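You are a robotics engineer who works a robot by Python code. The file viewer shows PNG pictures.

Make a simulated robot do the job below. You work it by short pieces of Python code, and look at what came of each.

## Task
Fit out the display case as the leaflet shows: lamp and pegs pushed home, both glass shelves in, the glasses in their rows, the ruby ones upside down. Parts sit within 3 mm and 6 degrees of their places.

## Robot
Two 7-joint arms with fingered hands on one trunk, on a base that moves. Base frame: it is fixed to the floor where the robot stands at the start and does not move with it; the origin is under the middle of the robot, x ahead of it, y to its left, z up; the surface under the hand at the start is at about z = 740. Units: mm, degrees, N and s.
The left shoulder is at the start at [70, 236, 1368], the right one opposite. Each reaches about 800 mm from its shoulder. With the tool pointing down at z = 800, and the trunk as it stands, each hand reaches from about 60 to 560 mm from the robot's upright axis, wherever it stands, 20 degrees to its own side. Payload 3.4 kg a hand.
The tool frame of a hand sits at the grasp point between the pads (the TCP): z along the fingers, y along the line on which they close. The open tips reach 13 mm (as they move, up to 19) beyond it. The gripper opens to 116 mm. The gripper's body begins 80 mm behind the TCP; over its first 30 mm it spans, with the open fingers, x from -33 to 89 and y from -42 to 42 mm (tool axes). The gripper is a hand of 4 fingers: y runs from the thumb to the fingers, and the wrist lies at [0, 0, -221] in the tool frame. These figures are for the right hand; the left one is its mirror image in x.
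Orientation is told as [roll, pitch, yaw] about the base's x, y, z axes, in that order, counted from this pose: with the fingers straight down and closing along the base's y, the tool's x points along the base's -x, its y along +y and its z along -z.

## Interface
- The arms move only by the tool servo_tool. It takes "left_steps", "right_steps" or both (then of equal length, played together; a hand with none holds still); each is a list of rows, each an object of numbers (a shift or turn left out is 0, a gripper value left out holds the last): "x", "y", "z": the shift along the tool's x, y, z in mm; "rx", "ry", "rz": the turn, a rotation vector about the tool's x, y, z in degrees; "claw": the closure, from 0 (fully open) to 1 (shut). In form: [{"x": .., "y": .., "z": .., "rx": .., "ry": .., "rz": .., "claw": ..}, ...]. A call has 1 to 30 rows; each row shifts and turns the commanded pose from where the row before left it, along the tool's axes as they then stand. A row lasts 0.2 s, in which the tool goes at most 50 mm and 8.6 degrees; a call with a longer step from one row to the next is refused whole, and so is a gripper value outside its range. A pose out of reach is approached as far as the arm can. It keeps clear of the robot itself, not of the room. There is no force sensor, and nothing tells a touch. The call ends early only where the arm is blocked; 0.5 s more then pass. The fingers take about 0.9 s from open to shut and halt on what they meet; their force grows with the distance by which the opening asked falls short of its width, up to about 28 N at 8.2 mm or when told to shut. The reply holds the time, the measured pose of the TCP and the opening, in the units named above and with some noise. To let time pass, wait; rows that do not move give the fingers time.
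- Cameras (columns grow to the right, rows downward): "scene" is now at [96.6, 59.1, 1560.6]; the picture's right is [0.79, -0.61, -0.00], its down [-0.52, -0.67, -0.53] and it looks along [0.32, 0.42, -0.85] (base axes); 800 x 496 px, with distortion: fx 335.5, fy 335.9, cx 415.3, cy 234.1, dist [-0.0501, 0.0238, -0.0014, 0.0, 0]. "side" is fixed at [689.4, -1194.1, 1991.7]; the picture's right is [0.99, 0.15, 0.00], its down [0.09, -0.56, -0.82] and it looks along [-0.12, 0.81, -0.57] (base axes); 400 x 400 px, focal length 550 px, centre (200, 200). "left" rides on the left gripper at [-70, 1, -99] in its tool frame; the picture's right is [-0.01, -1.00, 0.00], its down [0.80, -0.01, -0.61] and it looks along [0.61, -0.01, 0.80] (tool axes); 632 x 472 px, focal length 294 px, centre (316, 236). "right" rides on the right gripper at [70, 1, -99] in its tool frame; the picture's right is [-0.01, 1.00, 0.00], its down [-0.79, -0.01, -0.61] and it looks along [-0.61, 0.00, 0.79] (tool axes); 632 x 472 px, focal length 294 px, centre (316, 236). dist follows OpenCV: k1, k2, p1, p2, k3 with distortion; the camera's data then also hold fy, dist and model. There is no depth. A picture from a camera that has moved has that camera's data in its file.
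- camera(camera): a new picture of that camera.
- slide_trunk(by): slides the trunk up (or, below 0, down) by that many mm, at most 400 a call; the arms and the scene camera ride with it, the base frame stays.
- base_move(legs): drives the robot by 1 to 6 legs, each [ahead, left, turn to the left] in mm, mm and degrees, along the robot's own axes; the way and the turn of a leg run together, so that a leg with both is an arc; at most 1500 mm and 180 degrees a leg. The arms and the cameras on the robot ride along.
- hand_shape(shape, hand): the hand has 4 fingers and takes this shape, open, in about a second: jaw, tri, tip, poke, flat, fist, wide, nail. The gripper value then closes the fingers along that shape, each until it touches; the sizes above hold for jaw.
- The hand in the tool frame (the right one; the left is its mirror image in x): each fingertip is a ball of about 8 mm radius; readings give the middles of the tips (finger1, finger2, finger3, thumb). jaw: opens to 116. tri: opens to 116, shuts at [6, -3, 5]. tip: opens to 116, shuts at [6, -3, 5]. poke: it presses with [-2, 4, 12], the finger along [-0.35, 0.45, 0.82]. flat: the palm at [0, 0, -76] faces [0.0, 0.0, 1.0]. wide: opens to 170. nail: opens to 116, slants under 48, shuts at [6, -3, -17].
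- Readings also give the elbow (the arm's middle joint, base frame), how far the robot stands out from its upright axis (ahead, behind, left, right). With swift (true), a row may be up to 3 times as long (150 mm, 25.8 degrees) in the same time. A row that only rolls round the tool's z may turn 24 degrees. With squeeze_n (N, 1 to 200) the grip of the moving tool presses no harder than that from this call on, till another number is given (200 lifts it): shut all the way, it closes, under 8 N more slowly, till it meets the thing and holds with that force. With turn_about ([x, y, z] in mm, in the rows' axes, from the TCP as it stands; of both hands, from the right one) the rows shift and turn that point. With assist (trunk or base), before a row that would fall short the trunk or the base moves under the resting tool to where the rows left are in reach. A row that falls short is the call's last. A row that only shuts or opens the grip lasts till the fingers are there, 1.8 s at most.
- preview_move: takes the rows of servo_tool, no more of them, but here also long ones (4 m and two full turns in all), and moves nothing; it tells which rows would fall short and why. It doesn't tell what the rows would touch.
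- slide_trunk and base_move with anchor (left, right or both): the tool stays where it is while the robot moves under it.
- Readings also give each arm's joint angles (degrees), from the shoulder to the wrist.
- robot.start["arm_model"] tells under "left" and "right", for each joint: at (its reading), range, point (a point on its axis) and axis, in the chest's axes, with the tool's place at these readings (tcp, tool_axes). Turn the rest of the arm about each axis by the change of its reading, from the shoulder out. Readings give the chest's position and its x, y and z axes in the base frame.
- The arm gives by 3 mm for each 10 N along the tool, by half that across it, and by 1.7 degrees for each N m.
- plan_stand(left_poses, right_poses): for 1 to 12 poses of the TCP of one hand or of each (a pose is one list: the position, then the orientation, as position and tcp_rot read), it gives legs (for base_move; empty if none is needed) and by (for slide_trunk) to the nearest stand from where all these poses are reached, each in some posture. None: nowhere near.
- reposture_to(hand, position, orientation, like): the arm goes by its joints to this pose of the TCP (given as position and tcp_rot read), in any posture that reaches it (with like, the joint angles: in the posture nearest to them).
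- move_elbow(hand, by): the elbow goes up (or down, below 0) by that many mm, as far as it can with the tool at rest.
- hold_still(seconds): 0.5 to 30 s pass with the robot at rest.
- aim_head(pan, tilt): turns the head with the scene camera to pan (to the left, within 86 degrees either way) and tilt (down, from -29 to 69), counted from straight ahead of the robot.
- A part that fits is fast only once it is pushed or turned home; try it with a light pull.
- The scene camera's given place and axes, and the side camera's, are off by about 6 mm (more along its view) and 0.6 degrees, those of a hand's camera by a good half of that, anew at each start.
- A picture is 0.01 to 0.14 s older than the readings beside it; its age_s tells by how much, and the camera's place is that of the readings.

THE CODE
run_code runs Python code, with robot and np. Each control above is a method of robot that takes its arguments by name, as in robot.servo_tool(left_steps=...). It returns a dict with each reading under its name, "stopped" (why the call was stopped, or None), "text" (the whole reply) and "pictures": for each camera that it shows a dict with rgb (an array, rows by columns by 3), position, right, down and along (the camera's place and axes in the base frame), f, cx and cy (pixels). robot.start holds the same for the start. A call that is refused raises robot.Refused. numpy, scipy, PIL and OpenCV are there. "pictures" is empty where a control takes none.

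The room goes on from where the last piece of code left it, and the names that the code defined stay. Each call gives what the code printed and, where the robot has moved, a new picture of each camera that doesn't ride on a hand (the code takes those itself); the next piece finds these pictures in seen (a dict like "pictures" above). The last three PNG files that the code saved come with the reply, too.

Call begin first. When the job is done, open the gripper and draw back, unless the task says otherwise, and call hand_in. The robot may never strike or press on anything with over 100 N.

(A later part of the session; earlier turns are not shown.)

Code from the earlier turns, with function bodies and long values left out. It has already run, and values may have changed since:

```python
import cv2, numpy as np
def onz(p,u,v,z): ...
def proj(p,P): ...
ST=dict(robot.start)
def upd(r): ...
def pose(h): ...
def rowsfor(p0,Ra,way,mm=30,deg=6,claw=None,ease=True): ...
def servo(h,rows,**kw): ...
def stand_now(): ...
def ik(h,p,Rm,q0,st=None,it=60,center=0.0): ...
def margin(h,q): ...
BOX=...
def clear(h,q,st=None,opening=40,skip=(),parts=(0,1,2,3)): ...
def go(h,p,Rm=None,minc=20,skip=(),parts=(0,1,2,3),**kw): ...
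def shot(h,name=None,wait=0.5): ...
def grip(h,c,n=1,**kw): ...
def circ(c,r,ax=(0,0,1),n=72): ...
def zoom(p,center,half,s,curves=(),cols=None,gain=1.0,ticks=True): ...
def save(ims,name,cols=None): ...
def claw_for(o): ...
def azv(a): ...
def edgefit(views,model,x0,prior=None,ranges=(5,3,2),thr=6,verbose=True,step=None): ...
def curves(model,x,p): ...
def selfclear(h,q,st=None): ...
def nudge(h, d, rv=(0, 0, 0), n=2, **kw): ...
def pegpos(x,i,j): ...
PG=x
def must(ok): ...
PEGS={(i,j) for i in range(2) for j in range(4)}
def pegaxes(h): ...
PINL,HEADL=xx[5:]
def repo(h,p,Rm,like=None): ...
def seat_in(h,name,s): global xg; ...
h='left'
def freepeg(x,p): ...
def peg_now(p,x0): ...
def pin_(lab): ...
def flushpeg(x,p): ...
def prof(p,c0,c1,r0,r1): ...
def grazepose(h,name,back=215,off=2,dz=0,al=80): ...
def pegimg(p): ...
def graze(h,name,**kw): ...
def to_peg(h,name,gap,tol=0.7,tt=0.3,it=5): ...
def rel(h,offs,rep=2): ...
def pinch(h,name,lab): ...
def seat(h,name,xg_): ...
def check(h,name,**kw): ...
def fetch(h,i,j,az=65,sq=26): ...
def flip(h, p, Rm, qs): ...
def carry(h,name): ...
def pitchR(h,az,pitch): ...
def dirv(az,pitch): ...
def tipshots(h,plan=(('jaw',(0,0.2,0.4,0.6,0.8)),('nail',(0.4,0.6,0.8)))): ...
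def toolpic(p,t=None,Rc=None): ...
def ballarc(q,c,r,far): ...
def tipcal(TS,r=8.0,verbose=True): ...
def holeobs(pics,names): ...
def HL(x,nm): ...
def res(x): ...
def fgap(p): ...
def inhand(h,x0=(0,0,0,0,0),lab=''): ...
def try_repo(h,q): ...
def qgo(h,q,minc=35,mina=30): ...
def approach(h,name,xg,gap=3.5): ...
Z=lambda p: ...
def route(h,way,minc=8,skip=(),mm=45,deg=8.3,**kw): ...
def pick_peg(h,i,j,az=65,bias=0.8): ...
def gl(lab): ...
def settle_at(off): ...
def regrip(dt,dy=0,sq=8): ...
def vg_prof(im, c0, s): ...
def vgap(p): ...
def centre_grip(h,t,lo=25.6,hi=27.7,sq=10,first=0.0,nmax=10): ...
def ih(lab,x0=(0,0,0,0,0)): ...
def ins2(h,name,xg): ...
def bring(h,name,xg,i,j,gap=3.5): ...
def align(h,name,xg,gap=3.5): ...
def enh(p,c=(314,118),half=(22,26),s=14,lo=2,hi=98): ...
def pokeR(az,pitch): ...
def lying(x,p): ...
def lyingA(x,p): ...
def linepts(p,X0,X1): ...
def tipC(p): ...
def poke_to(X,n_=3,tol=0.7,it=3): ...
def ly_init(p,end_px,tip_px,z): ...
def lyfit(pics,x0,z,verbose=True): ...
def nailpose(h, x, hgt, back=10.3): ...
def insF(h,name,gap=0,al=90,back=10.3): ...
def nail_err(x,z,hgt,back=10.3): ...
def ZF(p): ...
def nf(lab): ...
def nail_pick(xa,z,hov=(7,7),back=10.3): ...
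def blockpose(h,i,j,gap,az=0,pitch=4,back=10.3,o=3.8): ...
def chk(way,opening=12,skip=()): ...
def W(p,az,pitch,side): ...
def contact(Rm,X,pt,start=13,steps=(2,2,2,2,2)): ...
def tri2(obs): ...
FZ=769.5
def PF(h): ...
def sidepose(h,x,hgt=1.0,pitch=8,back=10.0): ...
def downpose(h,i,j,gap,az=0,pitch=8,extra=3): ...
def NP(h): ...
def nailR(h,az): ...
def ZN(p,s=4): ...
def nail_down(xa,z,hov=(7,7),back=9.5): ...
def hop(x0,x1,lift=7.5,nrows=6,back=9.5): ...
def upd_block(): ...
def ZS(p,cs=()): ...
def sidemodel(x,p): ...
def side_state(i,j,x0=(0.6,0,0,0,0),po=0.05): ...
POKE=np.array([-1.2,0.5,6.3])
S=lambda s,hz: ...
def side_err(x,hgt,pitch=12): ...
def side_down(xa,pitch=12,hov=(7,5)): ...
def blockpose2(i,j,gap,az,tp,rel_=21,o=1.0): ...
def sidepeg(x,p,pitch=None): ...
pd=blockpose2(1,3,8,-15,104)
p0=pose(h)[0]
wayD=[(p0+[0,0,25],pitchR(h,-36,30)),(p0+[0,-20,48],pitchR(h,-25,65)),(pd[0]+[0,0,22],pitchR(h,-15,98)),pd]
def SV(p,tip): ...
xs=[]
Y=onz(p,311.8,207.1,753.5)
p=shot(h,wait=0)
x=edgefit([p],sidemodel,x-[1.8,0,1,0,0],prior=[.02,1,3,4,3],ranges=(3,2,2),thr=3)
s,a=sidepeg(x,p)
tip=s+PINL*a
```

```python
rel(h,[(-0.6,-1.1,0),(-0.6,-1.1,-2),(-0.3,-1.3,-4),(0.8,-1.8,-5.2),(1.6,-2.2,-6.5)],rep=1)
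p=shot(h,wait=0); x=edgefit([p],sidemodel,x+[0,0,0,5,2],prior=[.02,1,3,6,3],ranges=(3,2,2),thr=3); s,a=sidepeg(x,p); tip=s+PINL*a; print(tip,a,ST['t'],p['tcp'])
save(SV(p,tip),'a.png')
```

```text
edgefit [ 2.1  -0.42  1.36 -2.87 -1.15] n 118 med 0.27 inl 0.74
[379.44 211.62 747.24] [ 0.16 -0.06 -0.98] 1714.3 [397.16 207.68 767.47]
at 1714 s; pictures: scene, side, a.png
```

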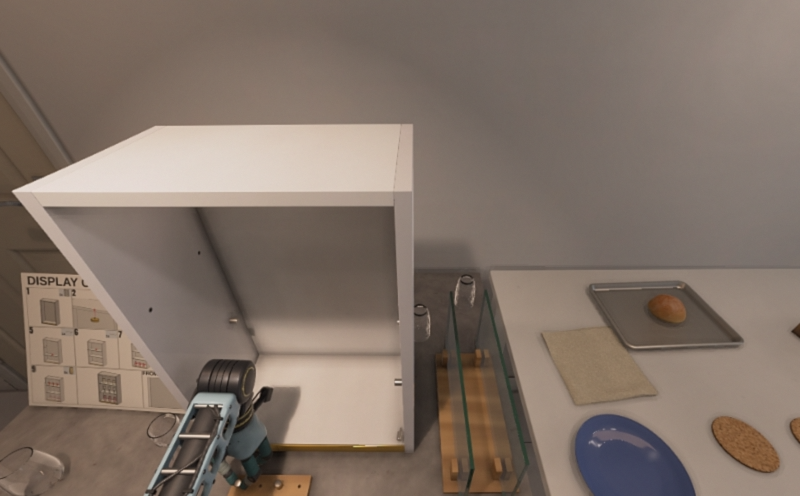

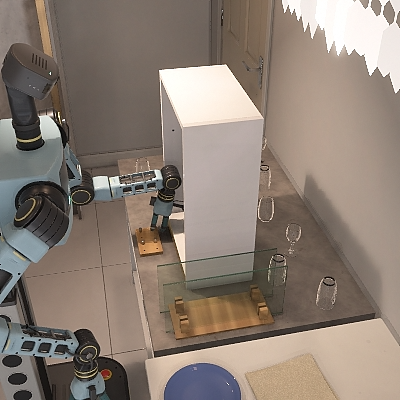

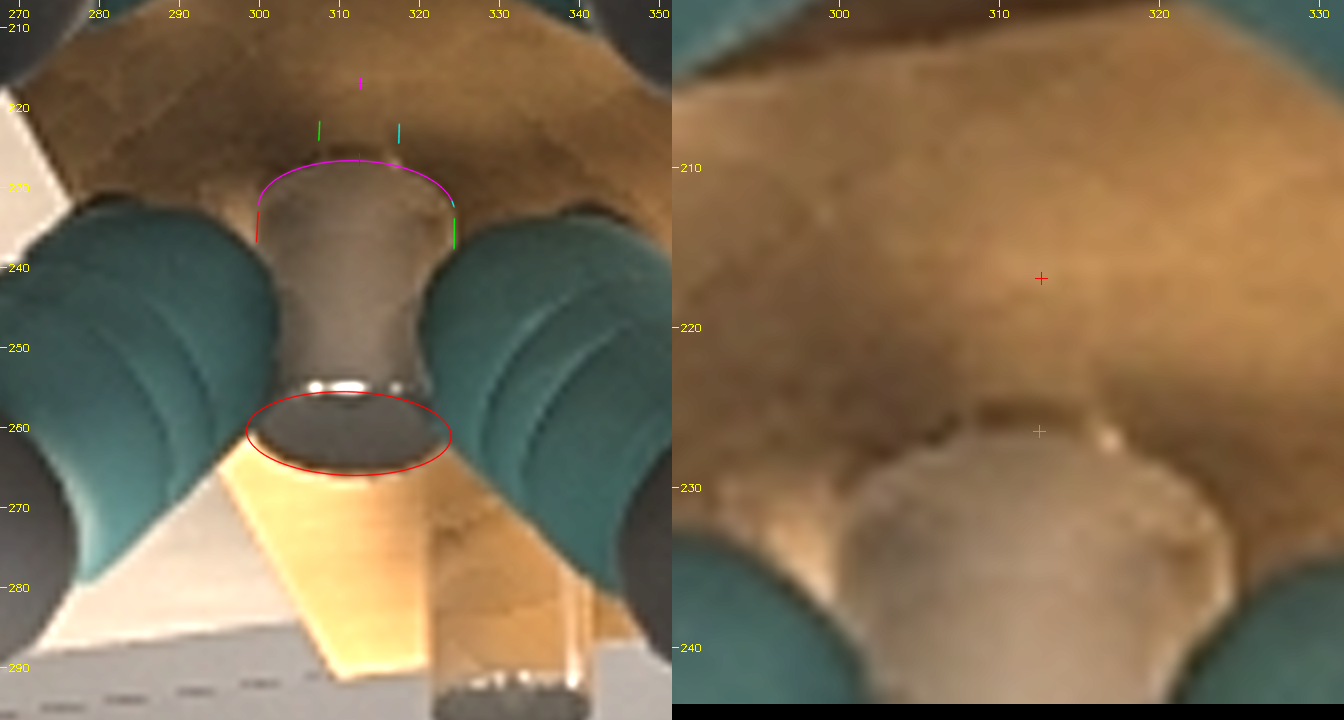

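```python
grip(h,claw_for(22),n=3,squeeze_n=200); p=shot(h,wait=0); ims=[zoom(p,(311,240),(42,45),5,gain=1.5)]
nudge(h,(0,0,25),n=4); p=shot(h); c=pegpos(PG,1,3)
ims.append(zoom(p,c+[0,0,760],(42,45),5,[circ(c+[0,0,768.2],5.9)],gain=1.5))
PEGS.add((1,3)); upd_block()
must(go(h,np.array([385,170,860.]),pitchR(h,-20,70),minc=5,quiet=True))
for az,pit in[(-40,50),(-50,50),(-55,55),(-60,48)]:
    Rm=pitchR(h,az,pit); pp=np.array([440,-25,830.]); print(az,pit); chk([(np.array([385,100,860.]),pitchR(h,az,pit+5)),(pp,Rm)],opening=22)
save(ims,'a.png')
```

```text
-40 50
True (68.4, 'bp11', 3) [-25.   8.   9. 128.  34. -77.  48.] 15
True (26.5, 'case_r', 3) [-16.  -3.  -8. 114.  18. -65.  53.] 17
every row is in reach
-50 50
True (68.2, 'bp11', 3) [-22.  11.  10. 125.  42. -81.  40.] 17
True (26.7, 'case_r', 3) [-12.   1.  -7. 111.  27. -70.  44.] 21
every row is in reach
-55 55
True (68.8, 'case_l', 3) [-18.  14.   7. 124.  40. -87.  40.] 17
True (26.7, 'case_r', 3) [ -8.   3. -10. 110.  26. -76.  45.] 22
every row is in reach
-60 48
True (67.4, 'case_l', 3) [-19.  14.  11. 120.  50. -84.  30.] 17
True (28.5, 'case_r', 3) [ -9.   4.  -6. 107.  37. -73.  34.] 25
every row is in reach
at 1720 s; pictures: scene, side, a.png
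```

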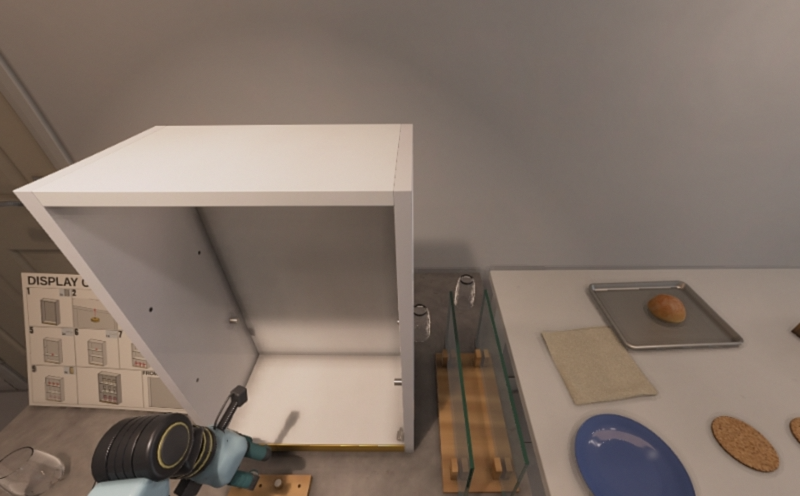

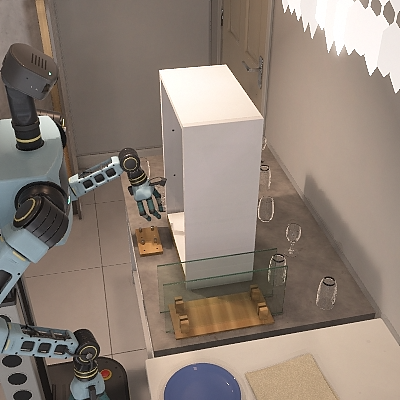

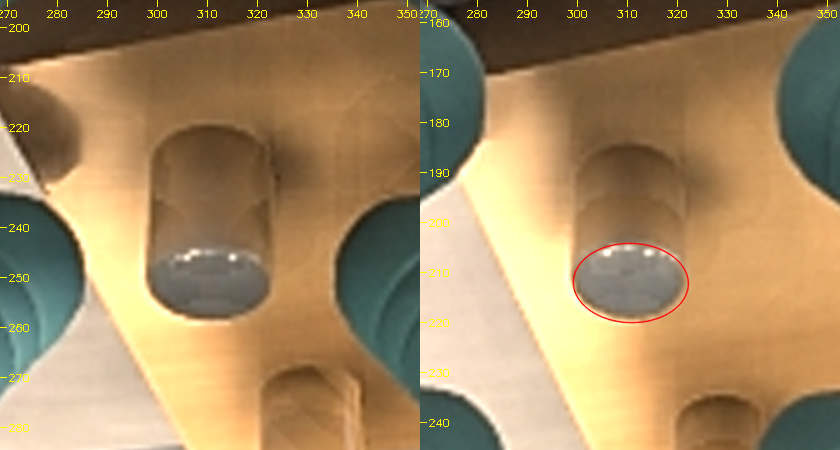

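```python
Rm=pitchR(h,-55,55); must(route(h,[(np.array([385,100,860.]),pitchR(h,-55,60)),(np.array([435,-25,825.]),Rm)],minc=10))
p=shot(h); pC=p; save([p['rgb'],zoom(p,np.array([462,-80,775.5]),(45,39),6,gain=1.1)],'a.png')
```

```text
at 1724 s; pictures: scene, side, a.png
```

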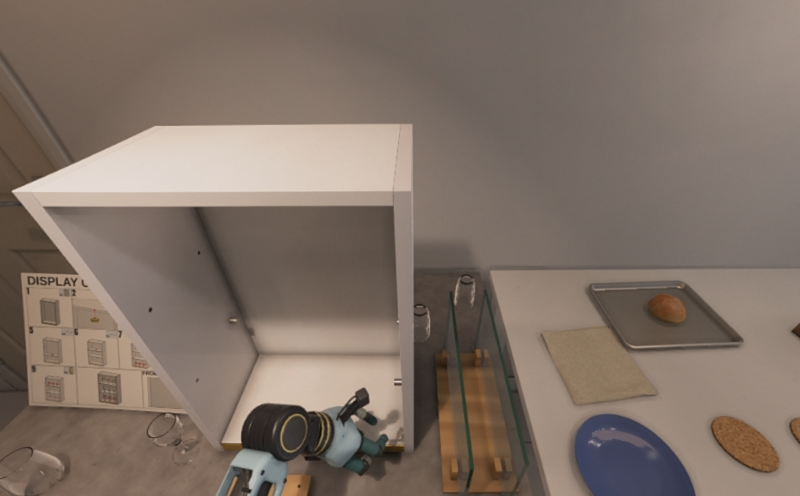

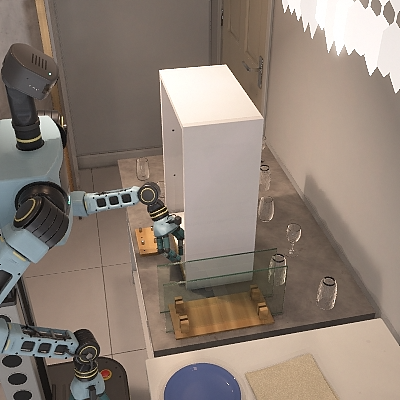

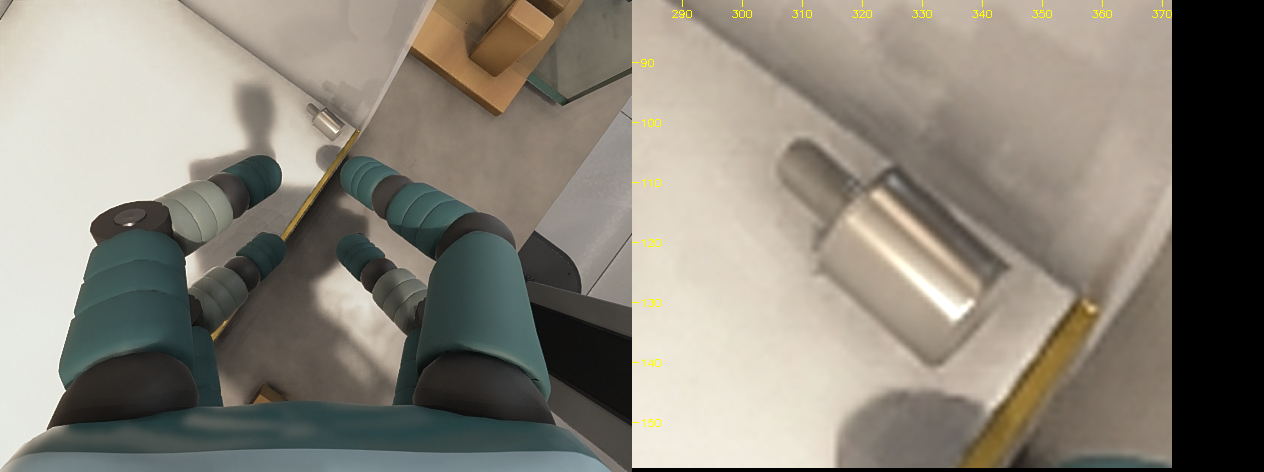

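```python
xc=ly_init(p,(338,132),(308,104),FZ+6); xc=lyfit([p],xc,FZ+6)
for px in [(290,83),(356,129),(340,151),(360,132)]: print(onz(p,*px,FZ))
save([zoom(p,xc[:3],(45,39),8,curves(lying,xc,p),gain=1.1)],'a.png')
```

```text
edgefit [466.76 -78.75  -5.89] n 110 med 0.06 inl 0.8
[492.87 -86.09 769.5 ]
[445.58 -87.14 769.5 ]
[445.75 -71.09 769.5 ]
[442.61 -87.1  769.5 ]
at 1724 s; pictures: a.png
```

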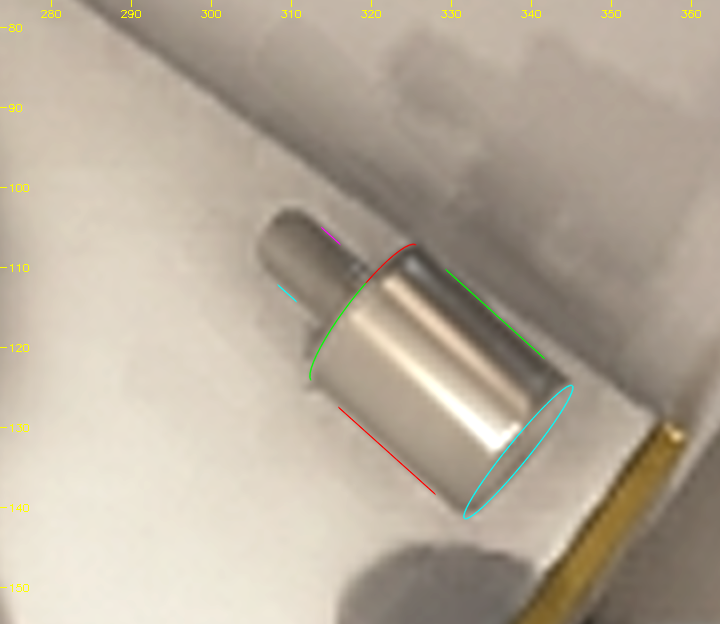

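```python
upd(robot.hand_shape(shape='poke',hand='left')); Rp=pitchR(h,-62,45); p=shot(h); print(p['tips'].round(1).tolist())
def pokespheres(p_,Rm):
    S=[((-1.2,0.3,6.5),7.8),((-6,-6,-5),9),((-11,-14,-16),9.5),((-16,-32,-33),10),((-19,-50,-50),13),((-19,12,-20),8.5),((19,13,-21),8.5),((19,-13,-21),8.5),((-19,35,-28),10),((19,35,-28),10),((19,-35,-28),10),((-19,55,-48),13),((19,55,-48),13),((19,-55,-48),13),((-78,0,-108),17),((44,0,-90),14),((44,0,-112),14),((0,12,-105),36),((0,-12,-105),36)]
    out=[]
    for k,(c,r) in enumerate(S):
        X=p_+Rm@np.array(c,float)
        d=[(round(float(np.linalg.norm(np.maximum(0,np.maximum(np.array(lo)-X,X-np.array(hi))))-r),1),nm) for nm,(lo,hi) in BOX.items() if nm!='loosepeg3']
        out.append((min(d),k))
    return sorted(out)[:4]
a_=azv(xc[3]); nn=azv(xc[3]+90); hc=xc[:3]-7.3*a_; S=lambda s,hz:hc-s*nn+[0,0,hz]
print(pokespheres(S(0,12.5)-Rp@POKE,Rp))
X0=S(-3,24); must(go(h,X0-Rp@POKE+[0,6,0],Rp,minc=-30,quiet=True)); p=poke_to(X0,it=2)
save([p['rgb'],zoom(p,xc[:3],(45,39),6,curves(lying,xc,p),gain=1.1)],'a.png')
```

```text
[[-18.8, 11.7, -21.3], [18.6, 12.9, -21.3], [18.9, -12.2, -20.8], [-1.1, 1.3, 6.6]]
[((-0.5, 'case_r'), 2), ((-0.0, 'case_r'), 0), ((0.0, 'case_r'), 1), ((8.2, 'case_r'), 3)]
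tip [459.65 -75.38 799.25]
at 1730 s; pictures: scene, side, a.png
```

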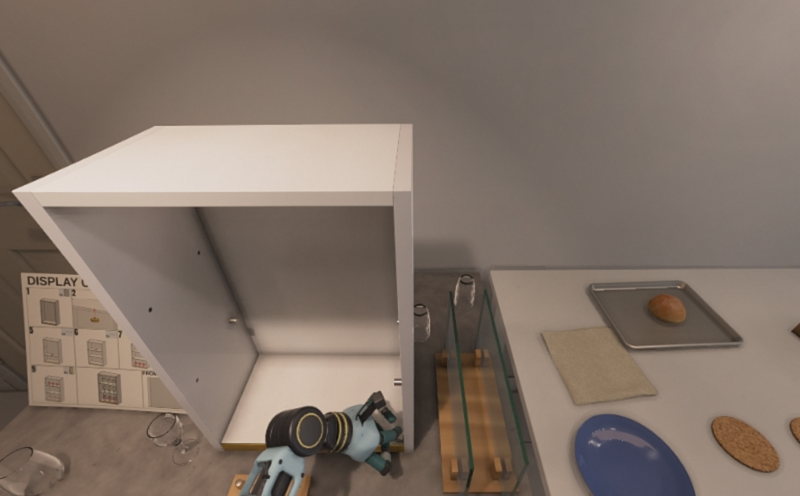

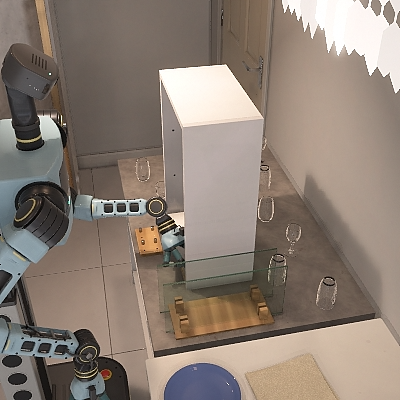

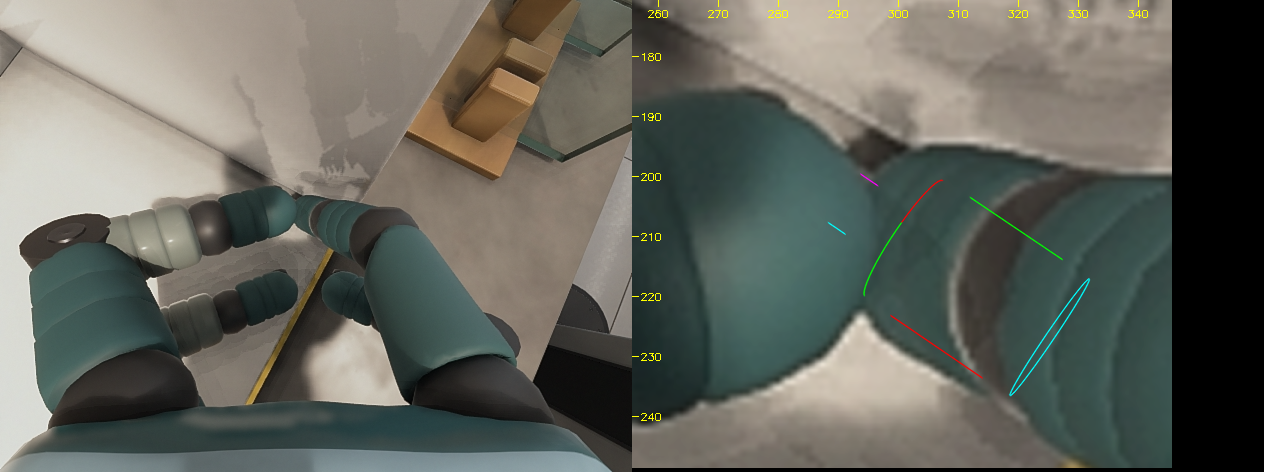

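```python
X0=tipC(p)
rel(h,[S(*k)-X0 for k in[(0.3,19),(0.5,15),(0.5,13.3),(0.3,12),(-2,11.6),(-5,11.6),(-8,11.6),(-11,11.6),(-14,11.6),(-17,12),(-18,16),(-20,24)]],rep=1); p=shot(h,wait=0); print(tipC(p),p['tips'][3]); ims=[p['rgb']]
nudge(h,(-12,35,20),n=3); p=shot(h); save(ims+[p['rgb']],'a.png')
```

```text
[461.8  -57.26 799.33] [-1.1  0.2  6. ]
at 1734 s; pictures: scene, side, a.png
```

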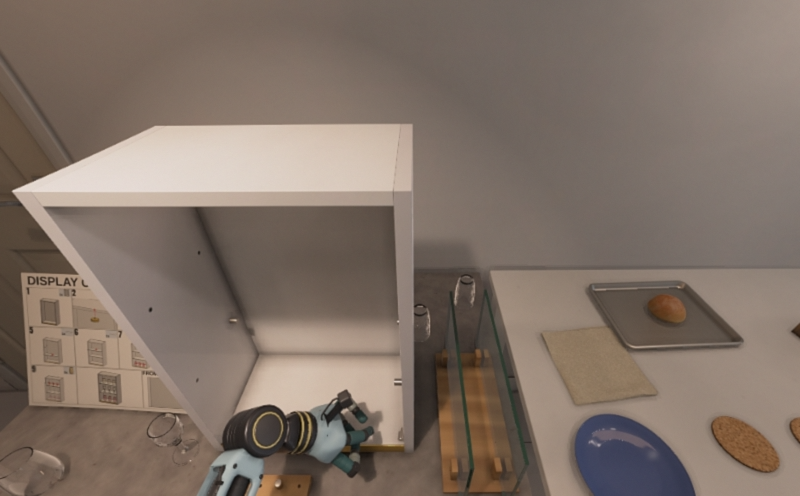

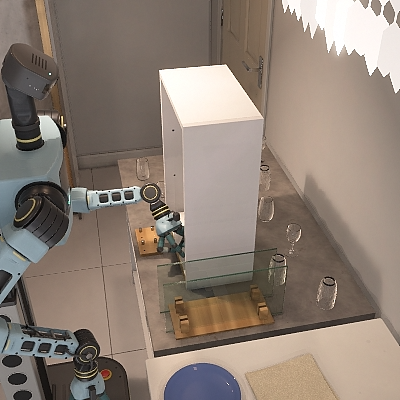

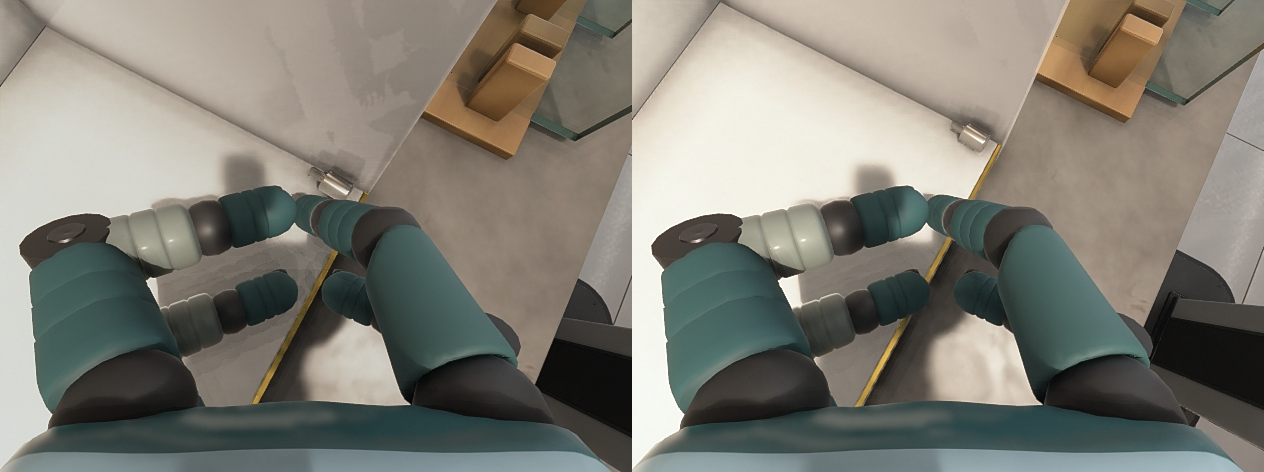

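```python
xc2=lyfit([p],xc,FZ+6); print(xc,xc2)
save([zoom(p,xc2[:3],(45,39),8,curves(lying,xc2,p),gain=1.1)],'a.png')
```

```text
edgefit [467.12 -79.61  -6.37] n 106 med 0.44 inl 0.61
[466.76 -78.75 775.5   -5.89] [467.12 -79.61 775.5   -6.37]
at 1734 s; pictures: a.png
```

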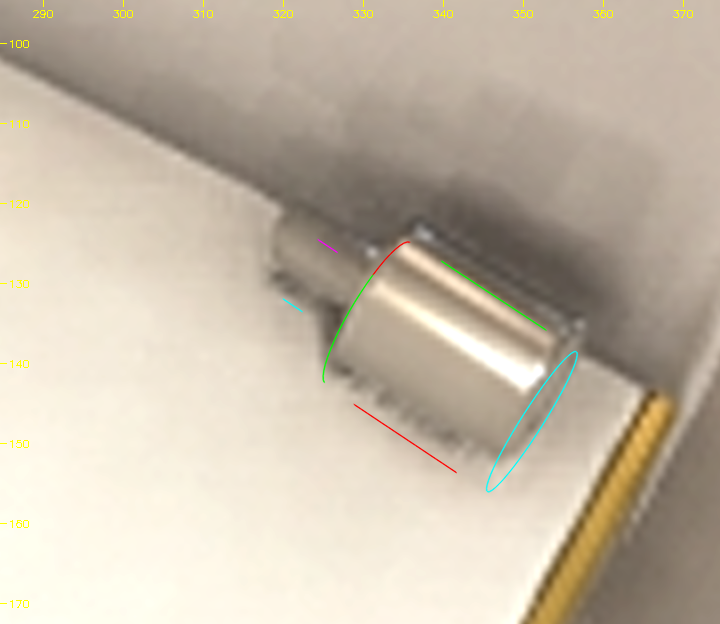

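```python
X0=np.array([440.5,-77,FZ+9.2]); must(go(h,X0-Rp@POKE+[-3,3,14],Rp,minc=-30,quiet=True)); p=poke_to(X0,it=3); X0=tipC(p)
pts=[(443,-78.3),(445,-78.3),(447.2,-76.2),(449.4,-74),(452,-72.3),(454.6,-70.8),(457.5,-69.8),(460.5,-69.2),(460.5,-69.2)]
rel(h,[np.r_[k,FZ+9.2]-X0 for k in pts],rep=1); p=shot(h,wait=0); print(tipC(p),p['tips'][3]); ims=[p['rgb']]
nudge(h,(-4,2,0),n=1); nudge(h,(-6,30,30),n=3); p=shot(h); save(ims+[p['rgb']],'a.png')
```

```text
left at [433.59 -66.56 793.9 ] err [ 0.98 -3.    2.41] [-0.03  0.06 -0.07] open 0.0
tip [441.26 -78.11 778.18]
[459.98 -67.69 780.86] [-1.4  1.1  5.9]
at 1743 s; pictures: scene, side, a.png
```

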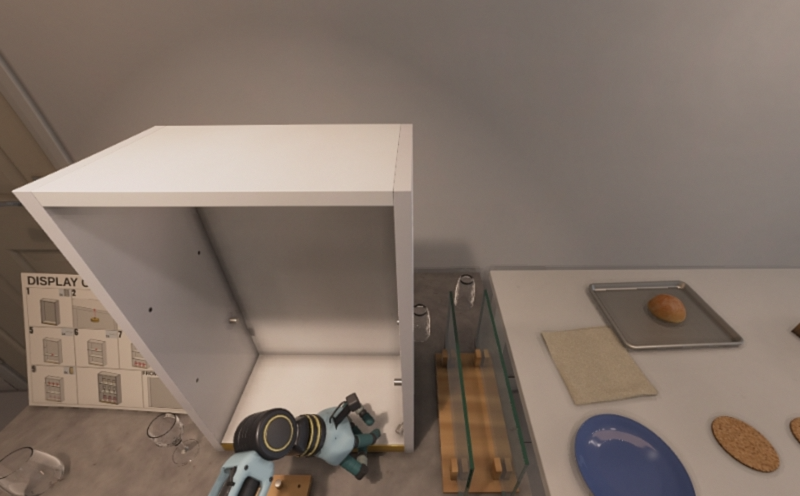

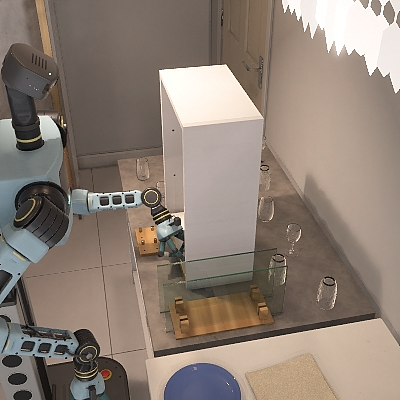

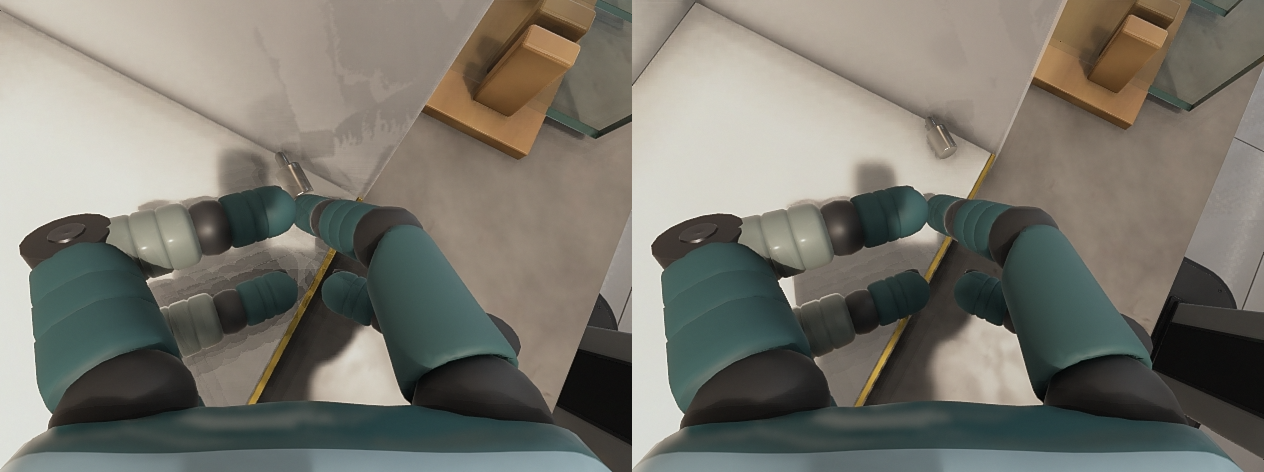

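```python
xc=ly_init(p,(313,151),(296,117),FZ+6); xc=lyfit([p],xc,FZ+6)
a_=azv(xc[3]); nn=azv(xc[3]+90); hc=xc[:3]-7.3*a_; S=lambda s,hz,al=0:hc-s*nn+al*a_+[0,0,hz]; print(hc,S(14,4),S(10,9))
save([zoom(p,xc[:3],(45,39),8,curves(lying,xc,p),gain=1.1)],'a.png')
```

```text
edgefit [479.07 -80.38 -29.88] n 97 med 0.42 inl 0.64
[472.75 -76.74 775.5 ] [465.77 -88.88 779.5 ] [467.76 -85.41 784.5 ]
at 1743 s; pictures: a.png
```

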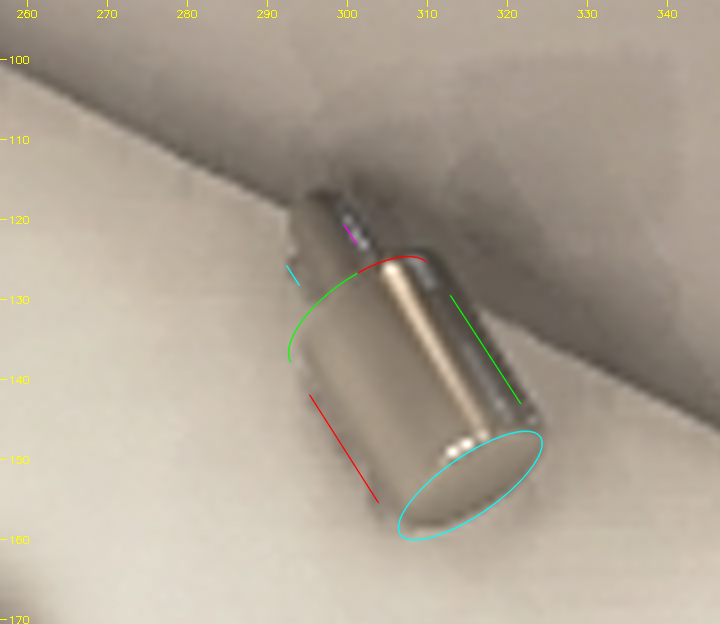

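```python
X0=S(4,21,-3.5); must(go(h,X0-Rp@POKE+[0,5,3],Rp,minc=-30,quiet=True)); p=poke_to(X0,it=3); X0=tipC(p)
rel(h,[S(*k,-3.5)-X0 for k in[(4.8,17),(4.8,14),(4.5,12),(3,11.3),(0,11.3),(-3,11.3),(-6,11.3),(-9,11.3),(-10,12),(-10,16),(-10,22)]],rep=1); p=shot(h,wait=0); print(tipC(p),p['tips'][3]); ims=[p['rgb']]
nudge(h,(-18,30,18),n=3); p=shot(h); save(ims+[p['rgb']],'a.png')
```

```text
tip [467.35 -78.62 796.6 ]
[474.82 -64.07 797.58] [-0.6  0.5  5.8]
at 1750 s; pictures: scene, side, a.png
```

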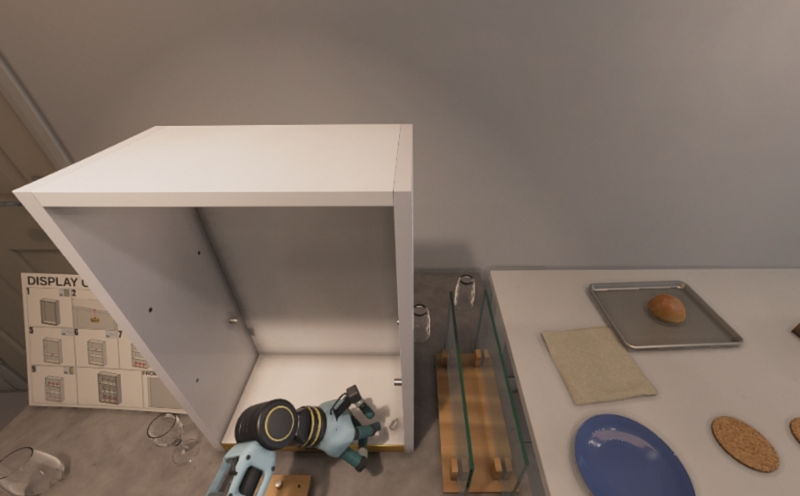

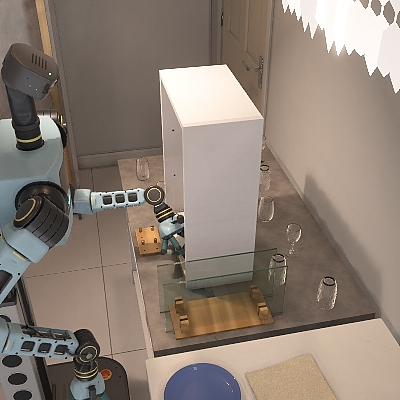

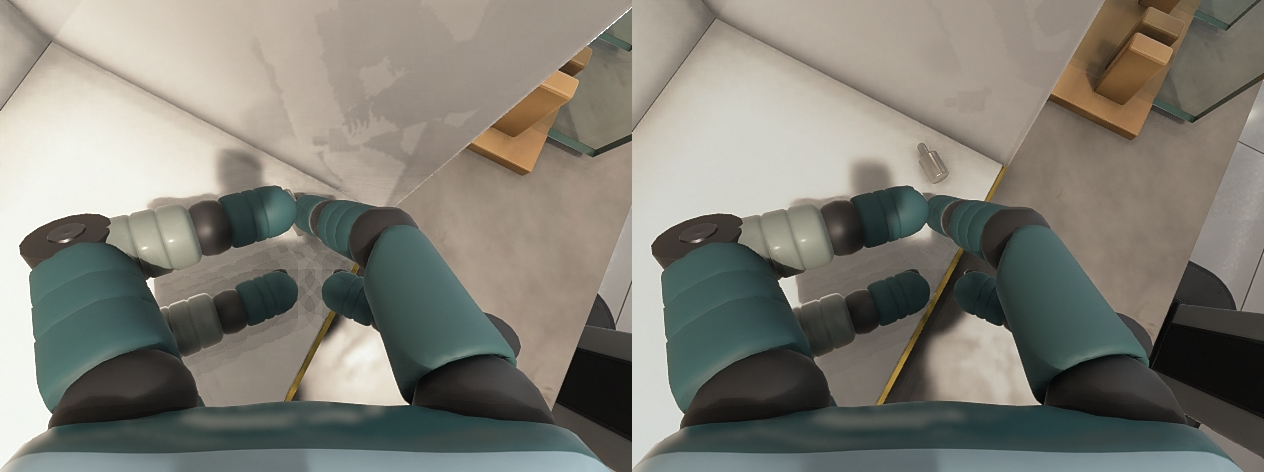

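```python
xc=ly_init(p,(307,177),(290,143),FZ+6); xc=lyfit([p],xc,FZ+6); BOX.pop('loosepeg3',None)
a_=azv(xc[3]); nn=azv(xc[3]+90); hc=xc[:3]-7.3*a_; print(hc,S(14,4))
for d in (0,10,20,30):
  for pit in (12,):
    pp,Rm=sidepose(h,xc+np.r_[d*nn,0],1.7,pit)
    for st in [tuple(stand_now())]:
        q,ok=ik(h,pp,Rm,np.array(ST['left_joint angles']),st)
        print(d,pit,np.round(st),ok,np.round(q).tolist(),round(margin(h,q)),clear(h,q,st,20,parts=(0,1,2)),clear(h,q,st,20,skip=('case_f',),parts=(3,)),selfclear(h,q))
save([zoom(p,xc[:3],(45,39),8,curves(lying,xc,p),gain=1.1)],'a.png')
```

```text
edgefit [486.16 -68.35 -31.28] n 111 med 0.2 inl 0.92
[479.92 -64.56 775.5 ] [472.65 -76.52 779.5 ]
0 12 [   6. -113.    0. 1253.] True [-15.0, 4.0, -18.0, 83.0, 126.0, -16.0, -40.0] 27 (18.4, 'counter', 2) (-7.0, 'case_r', 3) 81.30871698318691
10 12 [   6. -113.    0. 1253.] True [-14.0, 3.0, -15.0, 83.0, 119.0, -18.0, -35.0] 26 (18.4, 'counter', 2) (1.6, 'case_r', 3) 78.75522960470875
20 12 [   6. -113.    0. 1253.] True [-14.0, 2.0, -12.0, 83.0, 113.0, -21.0, -30.0] 25 (18.4, 'counter', 2) (8.7, 'case_r', 3) 75.35405564584798
30 12 [   6. -113.    0. 1253.] True [-14.0, 0.0, -9.0, 82.0, 109.0, -23.0, -27.0] 23 (14.4, 'case_f', 2) (16.6, 'case_r', 3) 72.53160709137262
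at 1750 s; pictures: a.png
```

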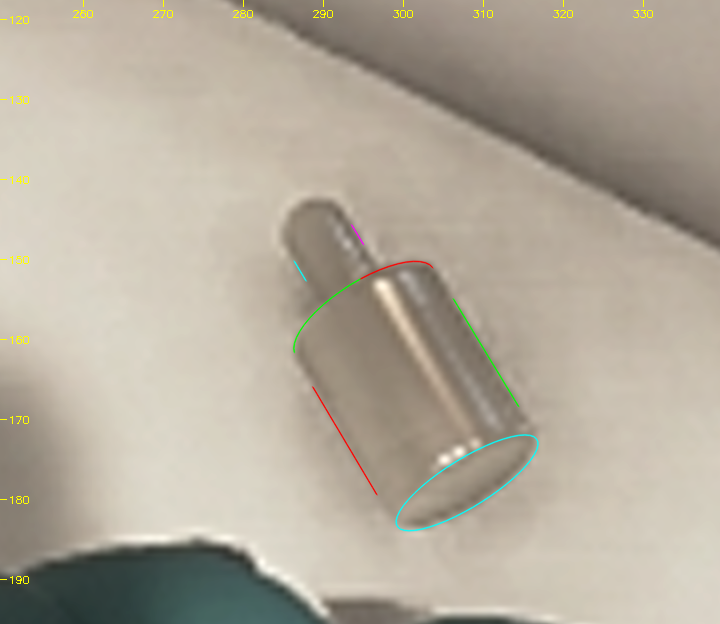

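```python
X0=S(14.5,19,0.8); must(go(h,X0-Rp@POKE+[0,3,3],Rp,minc=-30,quiet=True)); p=poke_to(X0,it=3); X0=tipC(p)
rel(h,[S(*k,0.8)-X0 for k in[(14.8,14),(14.8,9),(14.5,5.5),(12,5.3),(9,5.3),(6,5.3),(3,5.3),(0,5.3),(-3,5.3),(-6,5.3),(-6,5.3),(-4,6),(-3,14),(-3,22)]],rep=1); p=shot(h,wait=0); print(tipC(p),p['tips'][3]); ims=[p['rgb']]
nudge(h,(-15,42,18),n=3); p=shot(h); save(ims+[p['rgb']],'a.png')
```

```text
tip [472.64 -76.52 795.11]
[482.86 -62.28 797.04] [-1.5  1.3  6.1]
at 1759 s; pictures: scene, side, a.png
```

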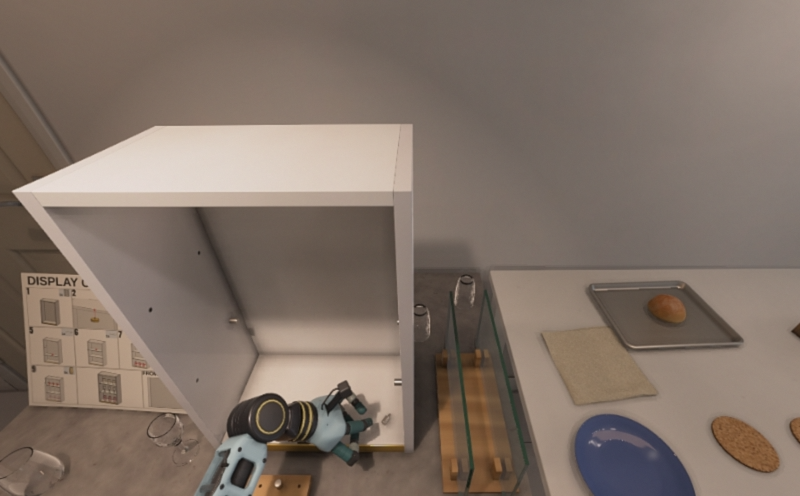

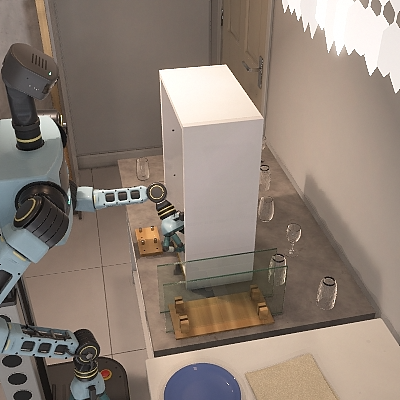

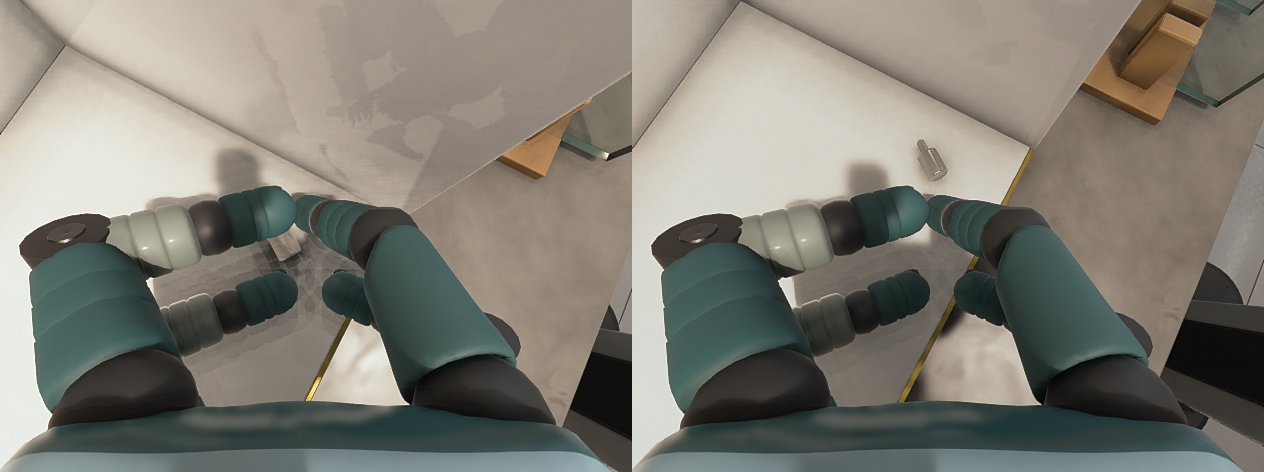

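```python
xc=ly_init(p,(305,174),(288,140),FZ+6); xc=lyfit([p],xc,FZ+6); REL=11
nudge(h,(-15,25,10),n=2)
upd(robot.hand_shape(shape='jaw',hand='left')); grip(h,claw_for(20),n=2,squeeze_n=200)
pp,Rm=sidepose(h,xc,1.7,REL); q,ok=ik(h,pp,Rm,np.array(ST['left_joint angles'])); print(ok,np.round(q),clear(h,q,None,20,parts=(0,1,2)),clear(h,q,None,20,skip=('case_f',),parts=(3,)))
pp,Rm=sidepose(h,xc,20,REL); ims=[]
must(route(h,[(pp+[-15,15,25],Rm),(pp,Rm)],minc=5)); xc,e,rv,p=side_err(xc,20,REL)
save([p['rgb'],zoom(p,xc[:3],(45,39),6,curves(lying,xc,p),gain=1.1)],'a.png')
```

```text
edgefit [495.93 -52.31 -33.31] n 111 med 0.08 inl 0.92
True [-14.  -4.  -5.  81. 104. -29. -27.] (16.7, 'counter', 2) (10.7, 'case_r', 3)
peg [496.88 -52.41 775.5  -33.37] e [ 2.99 -0.63 -0.1 ] rv [-0.27  0.07  0.25]
at 1766 s; pictures: scene, side, a.png
```

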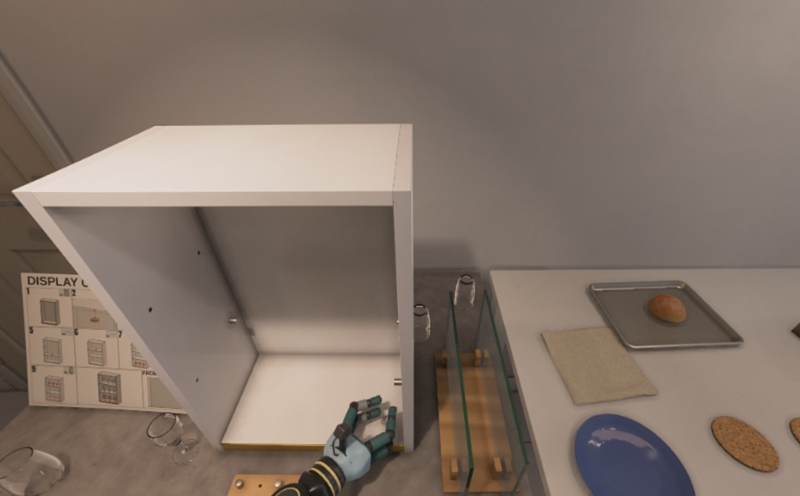

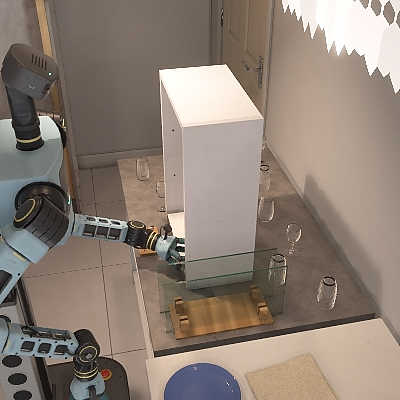

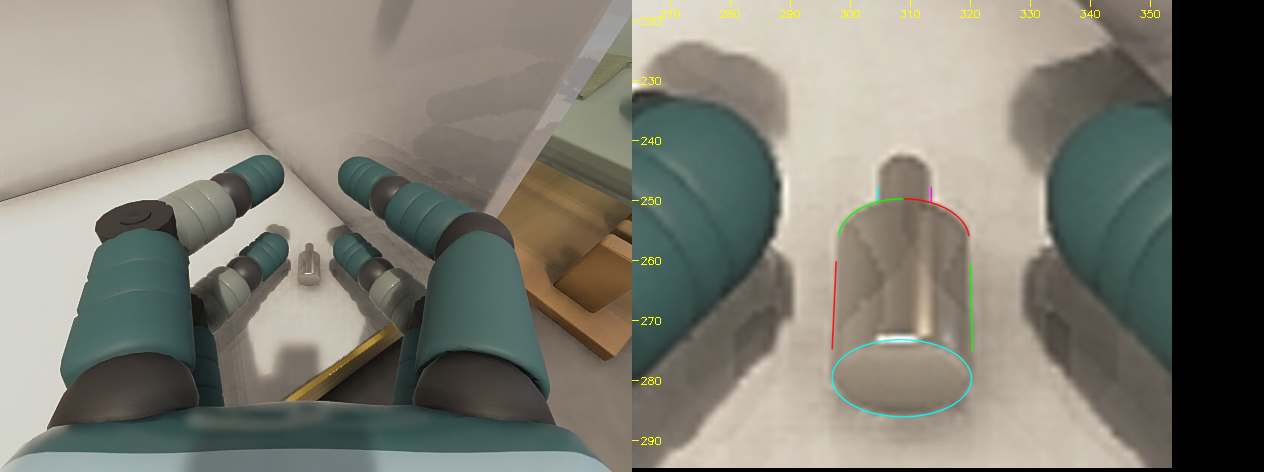

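```python
def sidepose(h,x,hgt=1.0,pitch=8,back=9.0):
    Rm=pitchR(h,x[3],pitch); return np.array(x[:3])-back*azv(x[3])+[0,0,hgt]-Rm@PF(h),Rm
nudge(h,np.r_[e[:2],e[2]-6],n=3); ims=[]
xc=side_down(xc,REL); save(ims,'a.png')
for az,tp in[(-15,99),(-25,99)]:
    pd=blockpose2(1,0,7,az,tp,REL); p0=pose(h)[0]
    wayD=[(p0+[-5,8,25],pitchR(h,-33,22)),(np.array([435,30,825]),pitchR(h,-30,62)),(pd[0]+[3,-6,25],pitchR(h,az,tp-5)),pd]; print(az,tp,pd[0]); chk(wayD)
```

```text
peg [496.54 -52.2  775.5  -32.85] e [ 0.6  -0.03 -7.5 ] rv [-0.31  0.09  0.78]
peg [496.58 -52.19 775.5  -33.2 ] e [ 0.38  0.85 -2.66] rv [-0.3   0.09  0.3 ]
peg [497.42 -51.92 775.5  -33.15] e [-0.86 -0.56 -0.  ] rv [-0.36  0.03  0.41]
 cmd 2.0 tip centre over axis 2.1774557811289696 [[18.9, 18.5, 5.1], [19.1, -17.5, 5.0]]
 cmd 0.30000000000000004 tip centre over axis 0.4559525194775915 [[18.9, 18.5, 5.1], [19.1, -17.5, 5.0]]
 cmd -1.4 tip centre over axis 0.2545312261511299 [[18.9, 18.5, 5.1], [19.1, -17.5, 5.0]]
-15 99 [398.88  99.8  781.1 ]
True (9.6, 'case_f', 3) [-18.  -2.  -7.  97.  57. -28.  21.] 18
True (22.5, 'case_r', 3) [-14. -12.  -1. 115.   4. -78.  56.] 11
True (24.6, 'case_f', 3) [   2.  -12.    3.  102.  -14. -107.   69.] 8
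True (9.9, 'case_f', 3) [   5.  -11.    4.   93.  -14. -106.   70.] 9
every row is in reach
-25 99 [397.7   96.56 781.1 ]
True (9.6, 'case_f', 3) [-18.  -2.  -7.  97.  57. -28.  21.] 18
True (22.5, 'case_r', 3) [-14. -12.  -1. 115.   4. -78.  56.] 11
True (24.6, 'case_f', 3) [   1.   -9.   -0.  102.  -11. -107.   63.] 8
True (9.9, 'case_f', 3) [   4.   -8.    0.   94.  -12. -106.   64.] 9
every row is in reach
at 1772 s; pictures: scene, side, a.png
```

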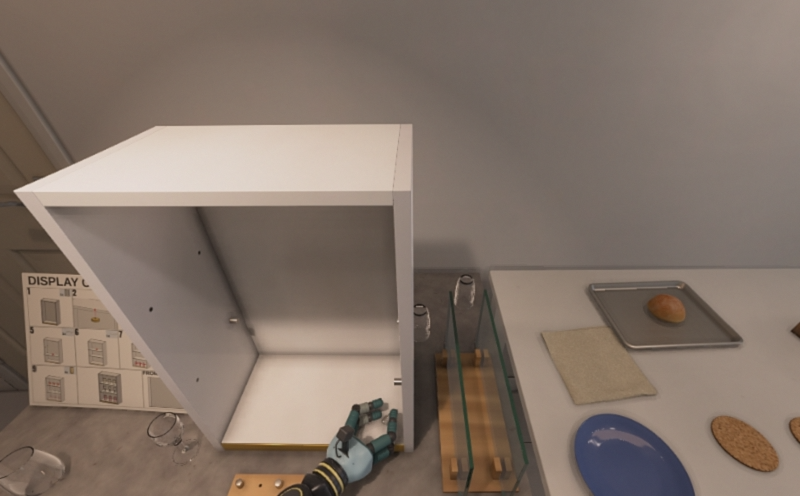

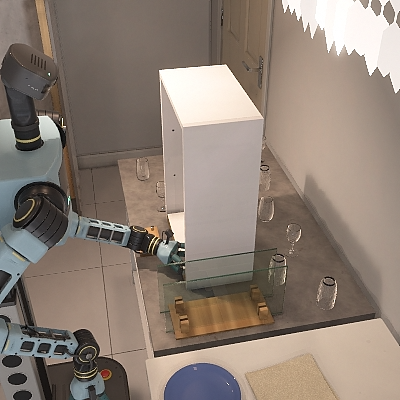

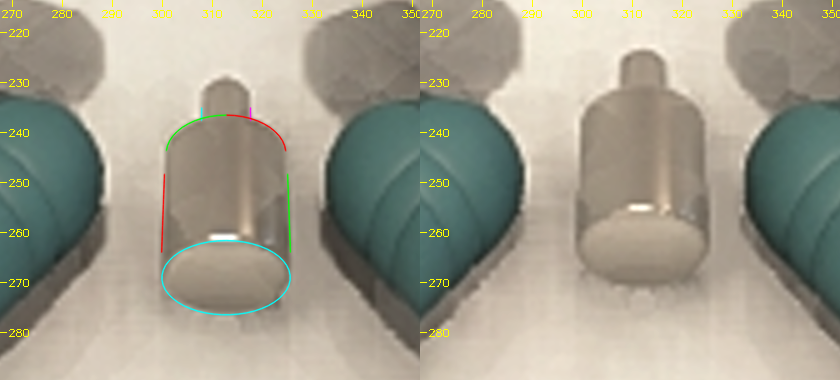

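```python
ims=[]; nudge(h,(0,0,-1),n=1)
servo(h,[{'claw':claw_for(15.5)},{}]); o=grip(h,1,n=2,squeeze_n=5); p=shot(h,wait=0); print('open',o,p['tips'].round(1).tolist()); ZS(p)
nudge(h,(0,0,8),n=2); p=shot(h,wait=0); ZS(p)
x=edgefit([p],sidemodel,[1,0,0,0,0],prior=[3,1,3,4,3],ranges=(4,2,2),thr=3); save(ims,'a.png')
must(abs(x[0]-2)<1.2)
pd=blockpose2(1,0,7,-20,99,REL); p0=pose(h)[0]
wayD=[(p0+[-5,8,18],pitchR(h,-33,22)),(np.array([435,30,825]),pitchR(h,-30,62)),(pd[0]+[3,-6,25],pitchR(h,-20,94)),pd]
ok=route(h,wayD,minc=-3)
def side_tip(x0):
    p=shot(h,wait=0); x=edgefit([p],sidemodel,x0,prior=[3,1,3,4,3],ranges=(3,2,2),thr=3); xf=x.copy()
    x=edgefit([p],sidemodel,x-[1.8,0,1,0,0],prior=[.02,1,3,4,3],ranges=(3,2,2),thr=3); s,a=sidepeg(x,p); tip=s+PINL*a; print(tip,a,ST['t']); return xf,x,tip,a,p
xf,x,tip,a,p=side_tip(x); save(SV(p,tip),'b.png')
```

```text
open 0.2 [[-19.5, 5.8, 3.7], [18.7, 10.6, 5.0], [18.7, -12.3, 4.8], [-19.2, -5.6, 4.0]]
edgefit [ 2.01 -0.05  0.2  -1.78  0.21] n 116 med 0.23 inl 0.81
edgefit [ 2.24 -0.12  0.81 -1.46  0.1 ] n 116 med 0.24 inl 0.77
edgefit [ 0.44 -0.24 -0.55 -1.    0.32] n 113 med 0.3 inl 0.73
[380.93 105.2  760.03] [ 0.05 -0.01 -1.  ] 1779.1
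at 1779 s; pictures: scene, side, a.png, b.png
```

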